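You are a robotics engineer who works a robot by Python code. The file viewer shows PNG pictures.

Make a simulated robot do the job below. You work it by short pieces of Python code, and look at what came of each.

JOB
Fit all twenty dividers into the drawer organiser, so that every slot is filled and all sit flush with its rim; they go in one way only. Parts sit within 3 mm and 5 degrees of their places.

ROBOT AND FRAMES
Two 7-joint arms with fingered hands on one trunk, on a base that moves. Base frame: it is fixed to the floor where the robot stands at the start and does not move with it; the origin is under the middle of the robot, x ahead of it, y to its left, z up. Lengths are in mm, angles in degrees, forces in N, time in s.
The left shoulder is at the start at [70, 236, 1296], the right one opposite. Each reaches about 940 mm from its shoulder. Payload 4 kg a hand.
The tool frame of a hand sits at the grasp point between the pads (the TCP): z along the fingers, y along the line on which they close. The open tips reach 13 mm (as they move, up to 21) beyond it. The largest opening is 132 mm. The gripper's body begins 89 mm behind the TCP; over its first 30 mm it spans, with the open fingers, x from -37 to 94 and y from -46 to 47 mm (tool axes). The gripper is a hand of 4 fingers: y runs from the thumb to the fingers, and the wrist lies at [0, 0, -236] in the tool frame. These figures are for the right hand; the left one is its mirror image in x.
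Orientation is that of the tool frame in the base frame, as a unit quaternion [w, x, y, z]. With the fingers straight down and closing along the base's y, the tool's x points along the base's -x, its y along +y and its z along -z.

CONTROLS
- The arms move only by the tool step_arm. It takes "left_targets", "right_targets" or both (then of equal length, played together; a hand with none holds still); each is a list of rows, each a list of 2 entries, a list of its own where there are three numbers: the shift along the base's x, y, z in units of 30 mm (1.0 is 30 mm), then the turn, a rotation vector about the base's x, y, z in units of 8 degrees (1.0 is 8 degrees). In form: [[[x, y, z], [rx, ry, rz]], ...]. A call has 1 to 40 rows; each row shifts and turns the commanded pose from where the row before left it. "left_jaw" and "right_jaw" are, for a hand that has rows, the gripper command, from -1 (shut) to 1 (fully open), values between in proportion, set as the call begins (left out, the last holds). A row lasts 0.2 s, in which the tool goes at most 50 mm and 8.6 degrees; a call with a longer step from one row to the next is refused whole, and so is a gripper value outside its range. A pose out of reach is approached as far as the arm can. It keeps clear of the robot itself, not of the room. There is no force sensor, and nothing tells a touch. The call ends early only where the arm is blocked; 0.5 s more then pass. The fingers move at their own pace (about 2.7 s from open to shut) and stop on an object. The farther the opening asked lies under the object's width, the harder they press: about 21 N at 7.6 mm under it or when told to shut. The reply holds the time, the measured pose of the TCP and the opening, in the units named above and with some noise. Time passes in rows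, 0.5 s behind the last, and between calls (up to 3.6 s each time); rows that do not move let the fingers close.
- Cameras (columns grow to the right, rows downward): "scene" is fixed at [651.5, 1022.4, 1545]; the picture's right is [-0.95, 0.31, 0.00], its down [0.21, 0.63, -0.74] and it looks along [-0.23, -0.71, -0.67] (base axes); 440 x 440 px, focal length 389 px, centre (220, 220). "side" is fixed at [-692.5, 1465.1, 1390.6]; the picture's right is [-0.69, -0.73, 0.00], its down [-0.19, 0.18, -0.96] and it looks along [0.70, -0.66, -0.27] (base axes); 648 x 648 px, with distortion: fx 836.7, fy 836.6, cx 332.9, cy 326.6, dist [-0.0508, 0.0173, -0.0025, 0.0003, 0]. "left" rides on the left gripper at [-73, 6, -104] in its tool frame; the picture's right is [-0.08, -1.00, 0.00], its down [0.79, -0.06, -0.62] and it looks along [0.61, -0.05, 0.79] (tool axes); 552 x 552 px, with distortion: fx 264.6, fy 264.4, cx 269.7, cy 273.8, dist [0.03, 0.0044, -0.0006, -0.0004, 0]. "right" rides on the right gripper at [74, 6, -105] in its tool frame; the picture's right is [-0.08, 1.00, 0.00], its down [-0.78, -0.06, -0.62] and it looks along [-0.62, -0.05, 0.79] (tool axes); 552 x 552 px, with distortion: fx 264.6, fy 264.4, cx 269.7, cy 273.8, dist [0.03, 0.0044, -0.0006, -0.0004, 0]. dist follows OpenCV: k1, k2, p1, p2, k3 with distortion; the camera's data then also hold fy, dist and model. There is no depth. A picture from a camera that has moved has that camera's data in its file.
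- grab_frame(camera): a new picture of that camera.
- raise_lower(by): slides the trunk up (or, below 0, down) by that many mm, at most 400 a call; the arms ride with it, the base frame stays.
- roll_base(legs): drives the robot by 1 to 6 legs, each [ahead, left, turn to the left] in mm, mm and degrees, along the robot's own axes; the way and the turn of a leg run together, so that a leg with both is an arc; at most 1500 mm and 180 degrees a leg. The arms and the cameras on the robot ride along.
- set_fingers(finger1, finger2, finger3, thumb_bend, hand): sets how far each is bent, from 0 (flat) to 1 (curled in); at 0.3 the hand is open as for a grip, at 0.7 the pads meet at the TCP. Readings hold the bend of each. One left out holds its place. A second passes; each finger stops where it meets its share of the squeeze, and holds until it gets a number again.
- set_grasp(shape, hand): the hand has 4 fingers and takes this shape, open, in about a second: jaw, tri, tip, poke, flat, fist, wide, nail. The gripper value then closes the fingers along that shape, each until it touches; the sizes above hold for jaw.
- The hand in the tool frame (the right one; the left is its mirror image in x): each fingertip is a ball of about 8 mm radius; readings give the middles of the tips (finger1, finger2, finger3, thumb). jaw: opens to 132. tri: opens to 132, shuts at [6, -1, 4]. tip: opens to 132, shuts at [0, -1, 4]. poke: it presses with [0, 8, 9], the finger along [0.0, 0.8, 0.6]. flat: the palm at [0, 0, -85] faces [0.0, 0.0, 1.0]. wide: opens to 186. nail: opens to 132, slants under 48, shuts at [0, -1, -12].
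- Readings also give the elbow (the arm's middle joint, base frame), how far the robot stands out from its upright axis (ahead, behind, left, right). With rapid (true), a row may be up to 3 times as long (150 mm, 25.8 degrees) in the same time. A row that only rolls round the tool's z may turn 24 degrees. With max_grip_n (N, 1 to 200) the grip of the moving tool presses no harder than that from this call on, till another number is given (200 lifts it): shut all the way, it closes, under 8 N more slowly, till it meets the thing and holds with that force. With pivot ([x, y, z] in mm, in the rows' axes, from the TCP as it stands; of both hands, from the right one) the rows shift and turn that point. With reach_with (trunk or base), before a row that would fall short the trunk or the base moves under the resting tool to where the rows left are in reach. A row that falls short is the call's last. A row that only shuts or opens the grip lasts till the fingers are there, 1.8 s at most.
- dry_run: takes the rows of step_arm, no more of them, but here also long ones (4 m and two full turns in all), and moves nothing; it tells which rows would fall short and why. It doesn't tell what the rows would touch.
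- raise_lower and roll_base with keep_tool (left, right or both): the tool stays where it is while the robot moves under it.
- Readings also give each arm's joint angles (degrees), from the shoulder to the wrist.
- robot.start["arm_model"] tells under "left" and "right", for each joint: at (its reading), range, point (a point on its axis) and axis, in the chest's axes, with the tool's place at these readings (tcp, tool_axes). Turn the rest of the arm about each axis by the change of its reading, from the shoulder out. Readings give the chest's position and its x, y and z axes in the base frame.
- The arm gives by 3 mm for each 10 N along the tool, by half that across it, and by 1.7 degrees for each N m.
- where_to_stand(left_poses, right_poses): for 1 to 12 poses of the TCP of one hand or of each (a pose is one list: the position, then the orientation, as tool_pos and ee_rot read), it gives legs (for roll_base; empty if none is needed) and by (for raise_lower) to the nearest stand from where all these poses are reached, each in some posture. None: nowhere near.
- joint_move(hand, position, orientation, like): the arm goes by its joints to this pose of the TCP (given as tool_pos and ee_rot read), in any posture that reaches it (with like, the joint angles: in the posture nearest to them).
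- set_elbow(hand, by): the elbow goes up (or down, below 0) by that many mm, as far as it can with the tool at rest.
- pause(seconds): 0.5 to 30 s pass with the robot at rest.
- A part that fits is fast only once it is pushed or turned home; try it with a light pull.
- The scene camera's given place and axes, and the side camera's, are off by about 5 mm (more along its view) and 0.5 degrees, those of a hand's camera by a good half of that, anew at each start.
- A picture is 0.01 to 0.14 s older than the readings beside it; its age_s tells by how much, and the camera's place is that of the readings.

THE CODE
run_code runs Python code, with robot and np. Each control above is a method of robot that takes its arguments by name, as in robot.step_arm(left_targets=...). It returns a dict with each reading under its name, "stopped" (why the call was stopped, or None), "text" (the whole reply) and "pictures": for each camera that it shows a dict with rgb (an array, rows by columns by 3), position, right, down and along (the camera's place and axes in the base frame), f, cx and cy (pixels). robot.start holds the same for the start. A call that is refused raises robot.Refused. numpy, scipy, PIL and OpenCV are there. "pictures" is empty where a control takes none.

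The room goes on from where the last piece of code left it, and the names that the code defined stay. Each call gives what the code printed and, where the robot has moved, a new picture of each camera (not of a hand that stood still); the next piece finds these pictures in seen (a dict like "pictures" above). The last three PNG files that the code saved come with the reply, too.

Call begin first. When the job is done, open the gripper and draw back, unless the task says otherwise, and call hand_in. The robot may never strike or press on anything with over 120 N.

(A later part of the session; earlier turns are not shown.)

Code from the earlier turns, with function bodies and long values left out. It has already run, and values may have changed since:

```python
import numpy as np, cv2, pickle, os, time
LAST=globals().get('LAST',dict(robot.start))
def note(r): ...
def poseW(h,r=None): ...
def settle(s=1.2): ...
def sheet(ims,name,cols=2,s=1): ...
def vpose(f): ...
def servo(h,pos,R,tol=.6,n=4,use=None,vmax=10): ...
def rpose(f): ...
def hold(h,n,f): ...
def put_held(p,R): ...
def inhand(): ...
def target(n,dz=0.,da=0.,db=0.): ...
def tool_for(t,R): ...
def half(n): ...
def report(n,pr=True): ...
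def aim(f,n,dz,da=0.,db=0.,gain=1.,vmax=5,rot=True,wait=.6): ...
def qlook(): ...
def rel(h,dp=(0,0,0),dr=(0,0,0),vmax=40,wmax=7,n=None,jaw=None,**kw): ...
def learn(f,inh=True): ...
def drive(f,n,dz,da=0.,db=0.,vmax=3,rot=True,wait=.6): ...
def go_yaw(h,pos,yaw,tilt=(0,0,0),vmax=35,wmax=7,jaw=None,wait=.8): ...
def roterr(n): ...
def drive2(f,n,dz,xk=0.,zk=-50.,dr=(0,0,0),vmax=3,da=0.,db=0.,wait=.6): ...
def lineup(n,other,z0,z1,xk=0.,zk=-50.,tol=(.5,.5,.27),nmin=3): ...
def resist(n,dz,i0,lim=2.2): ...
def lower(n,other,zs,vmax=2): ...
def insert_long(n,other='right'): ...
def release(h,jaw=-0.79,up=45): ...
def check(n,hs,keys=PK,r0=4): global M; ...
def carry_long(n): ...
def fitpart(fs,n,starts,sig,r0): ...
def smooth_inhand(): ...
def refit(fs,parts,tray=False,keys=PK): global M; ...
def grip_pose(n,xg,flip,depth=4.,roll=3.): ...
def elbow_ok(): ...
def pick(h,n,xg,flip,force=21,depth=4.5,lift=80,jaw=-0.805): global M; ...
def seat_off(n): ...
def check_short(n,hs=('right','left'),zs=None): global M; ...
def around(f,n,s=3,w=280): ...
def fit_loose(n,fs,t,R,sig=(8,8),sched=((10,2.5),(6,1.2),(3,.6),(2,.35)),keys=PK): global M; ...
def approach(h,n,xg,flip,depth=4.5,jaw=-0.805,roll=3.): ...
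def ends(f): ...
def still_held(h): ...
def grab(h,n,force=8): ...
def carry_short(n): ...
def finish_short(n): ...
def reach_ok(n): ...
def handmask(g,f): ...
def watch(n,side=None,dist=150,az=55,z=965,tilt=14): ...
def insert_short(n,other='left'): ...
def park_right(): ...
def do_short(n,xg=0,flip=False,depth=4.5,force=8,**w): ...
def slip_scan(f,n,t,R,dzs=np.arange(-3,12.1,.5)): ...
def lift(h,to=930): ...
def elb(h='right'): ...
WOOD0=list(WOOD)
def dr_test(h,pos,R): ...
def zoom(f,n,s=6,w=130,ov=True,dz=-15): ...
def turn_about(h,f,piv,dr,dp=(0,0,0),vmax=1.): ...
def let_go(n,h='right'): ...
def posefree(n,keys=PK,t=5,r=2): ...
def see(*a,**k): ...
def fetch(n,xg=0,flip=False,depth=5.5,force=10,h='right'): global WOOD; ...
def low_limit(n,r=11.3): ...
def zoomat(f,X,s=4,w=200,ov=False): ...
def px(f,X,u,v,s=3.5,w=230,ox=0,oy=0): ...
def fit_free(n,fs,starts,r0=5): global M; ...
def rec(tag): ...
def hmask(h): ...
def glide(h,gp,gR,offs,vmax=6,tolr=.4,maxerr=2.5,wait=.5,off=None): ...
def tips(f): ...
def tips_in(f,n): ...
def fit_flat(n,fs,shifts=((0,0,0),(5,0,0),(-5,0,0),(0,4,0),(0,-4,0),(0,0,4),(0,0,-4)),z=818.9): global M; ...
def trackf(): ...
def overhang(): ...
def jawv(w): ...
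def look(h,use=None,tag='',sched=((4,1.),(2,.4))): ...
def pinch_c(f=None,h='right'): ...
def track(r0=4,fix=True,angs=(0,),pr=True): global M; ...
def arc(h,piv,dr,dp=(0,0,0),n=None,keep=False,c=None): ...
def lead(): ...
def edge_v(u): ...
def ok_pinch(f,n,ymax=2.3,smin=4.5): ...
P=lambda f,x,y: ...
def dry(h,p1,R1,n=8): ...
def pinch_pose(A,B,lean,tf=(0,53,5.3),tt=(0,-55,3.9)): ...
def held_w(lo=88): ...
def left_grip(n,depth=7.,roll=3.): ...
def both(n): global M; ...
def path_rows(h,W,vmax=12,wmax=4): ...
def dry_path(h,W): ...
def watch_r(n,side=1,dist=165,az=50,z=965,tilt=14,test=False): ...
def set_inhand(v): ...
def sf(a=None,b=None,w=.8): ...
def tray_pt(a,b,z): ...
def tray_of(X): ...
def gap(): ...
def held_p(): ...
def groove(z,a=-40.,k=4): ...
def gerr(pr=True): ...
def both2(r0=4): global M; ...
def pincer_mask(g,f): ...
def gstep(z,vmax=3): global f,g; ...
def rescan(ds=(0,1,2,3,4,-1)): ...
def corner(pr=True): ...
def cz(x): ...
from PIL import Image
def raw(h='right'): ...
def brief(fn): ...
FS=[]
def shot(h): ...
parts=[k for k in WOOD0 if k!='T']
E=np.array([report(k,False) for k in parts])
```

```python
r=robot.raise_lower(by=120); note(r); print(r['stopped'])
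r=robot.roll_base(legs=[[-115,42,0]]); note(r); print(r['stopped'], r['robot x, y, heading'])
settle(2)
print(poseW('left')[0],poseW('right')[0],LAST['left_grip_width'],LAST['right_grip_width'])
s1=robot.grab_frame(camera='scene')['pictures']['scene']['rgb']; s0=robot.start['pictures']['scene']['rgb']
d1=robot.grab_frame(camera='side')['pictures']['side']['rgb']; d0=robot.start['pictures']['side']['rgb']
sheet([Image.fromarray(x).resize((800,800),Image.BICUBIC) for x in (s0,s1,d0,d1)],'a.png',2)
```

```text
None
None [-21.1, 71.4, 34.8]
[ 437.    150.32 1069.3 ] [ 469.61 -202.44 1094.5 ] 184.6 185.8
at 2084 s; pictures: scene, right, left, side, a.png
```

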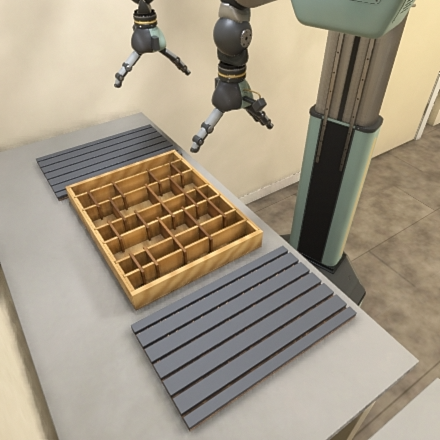

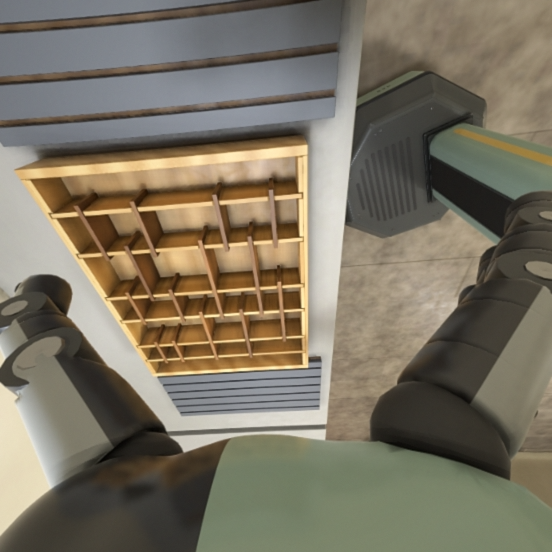

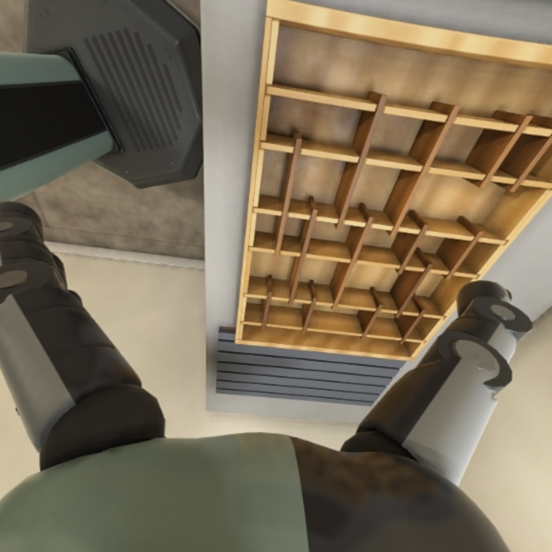

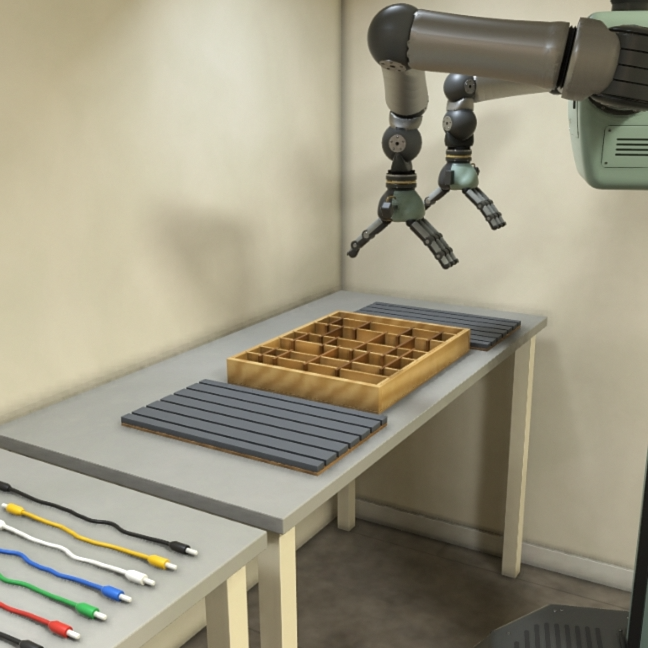

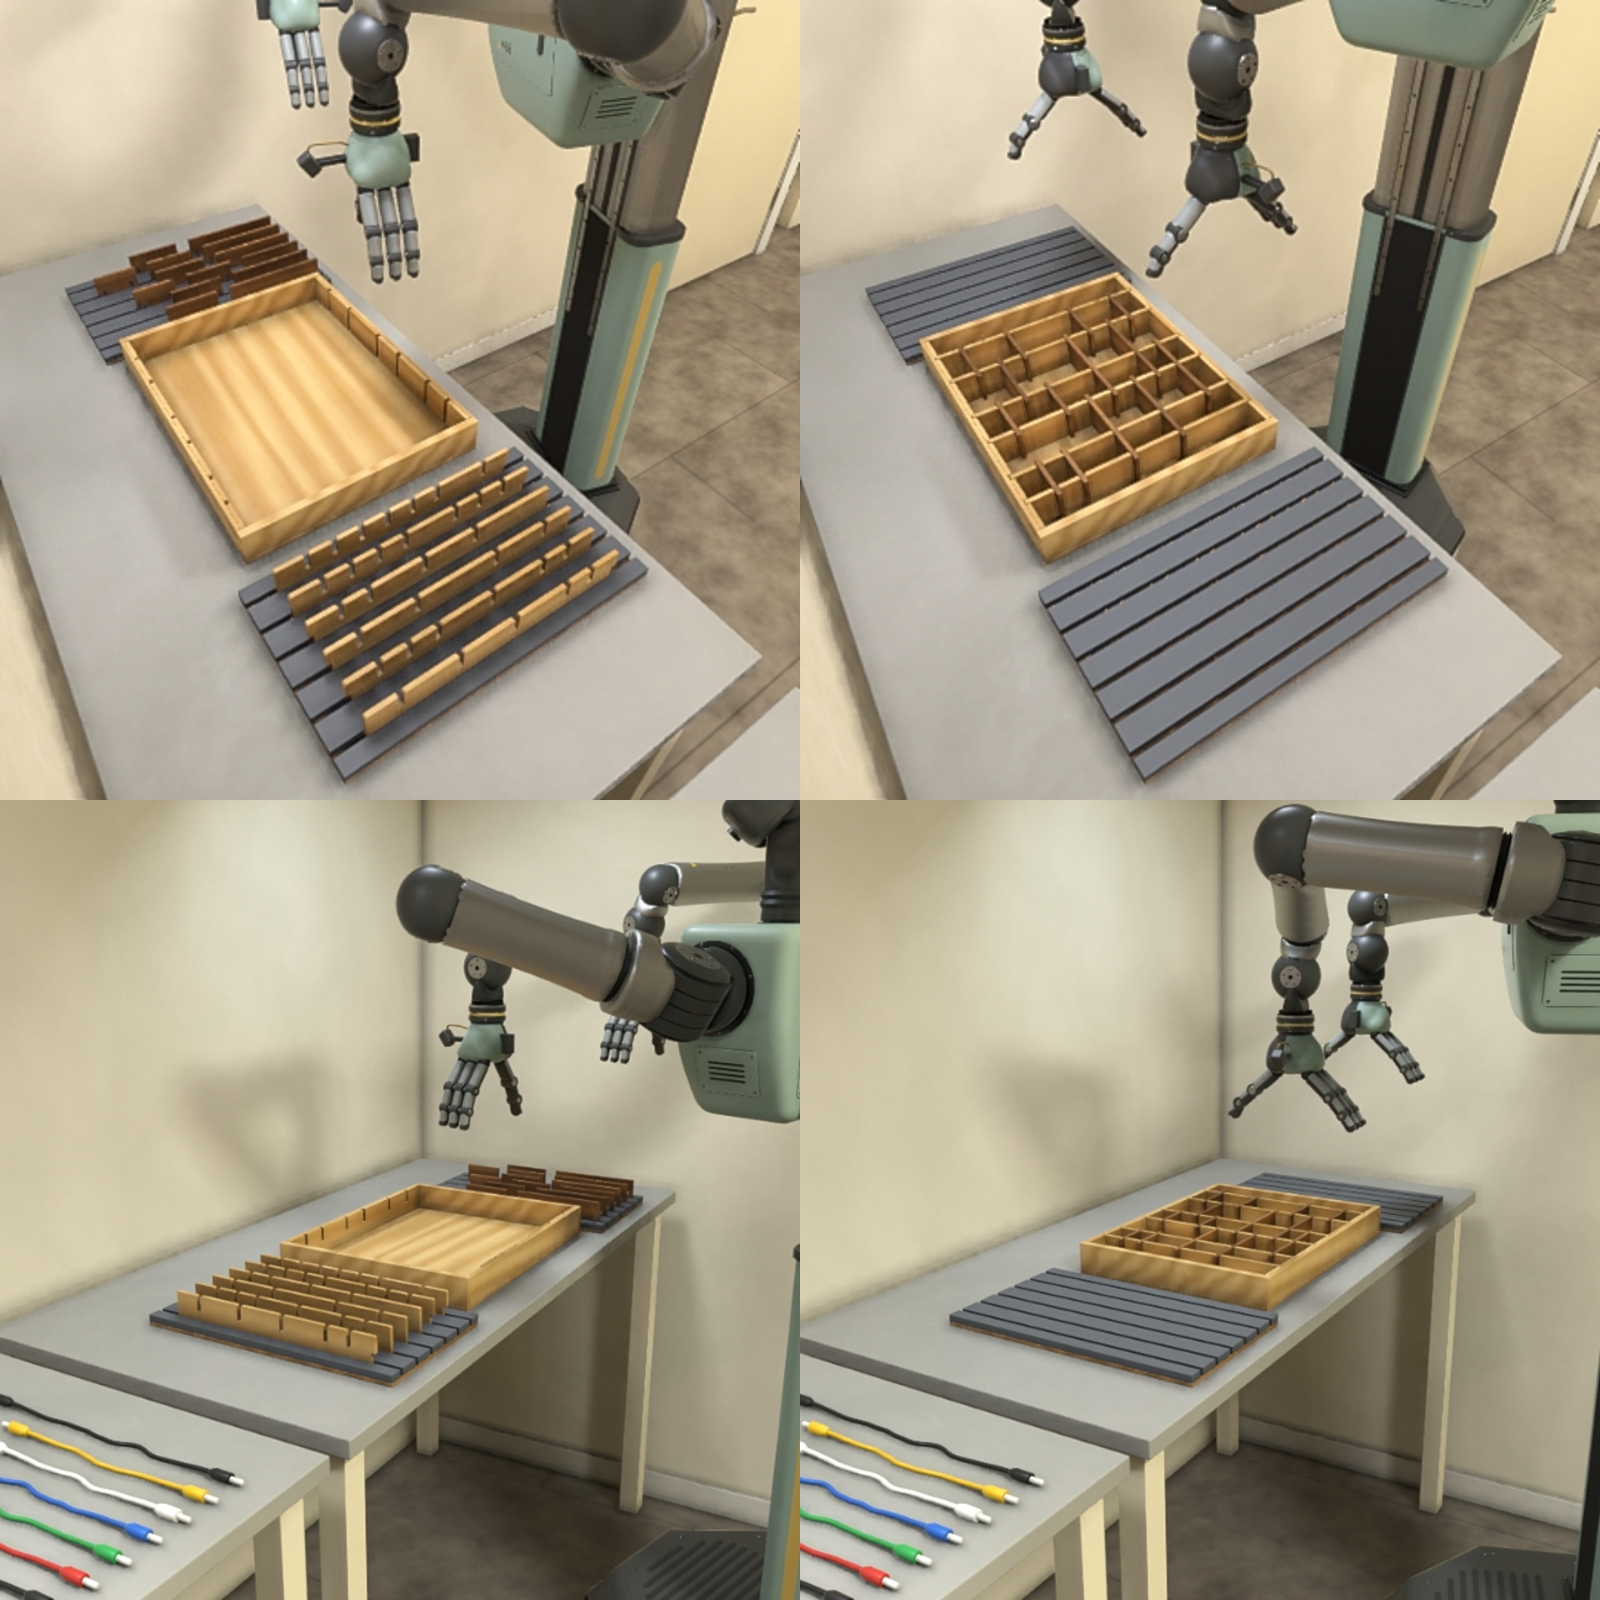

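Request:
hand_in()

```text
Handed in.
```

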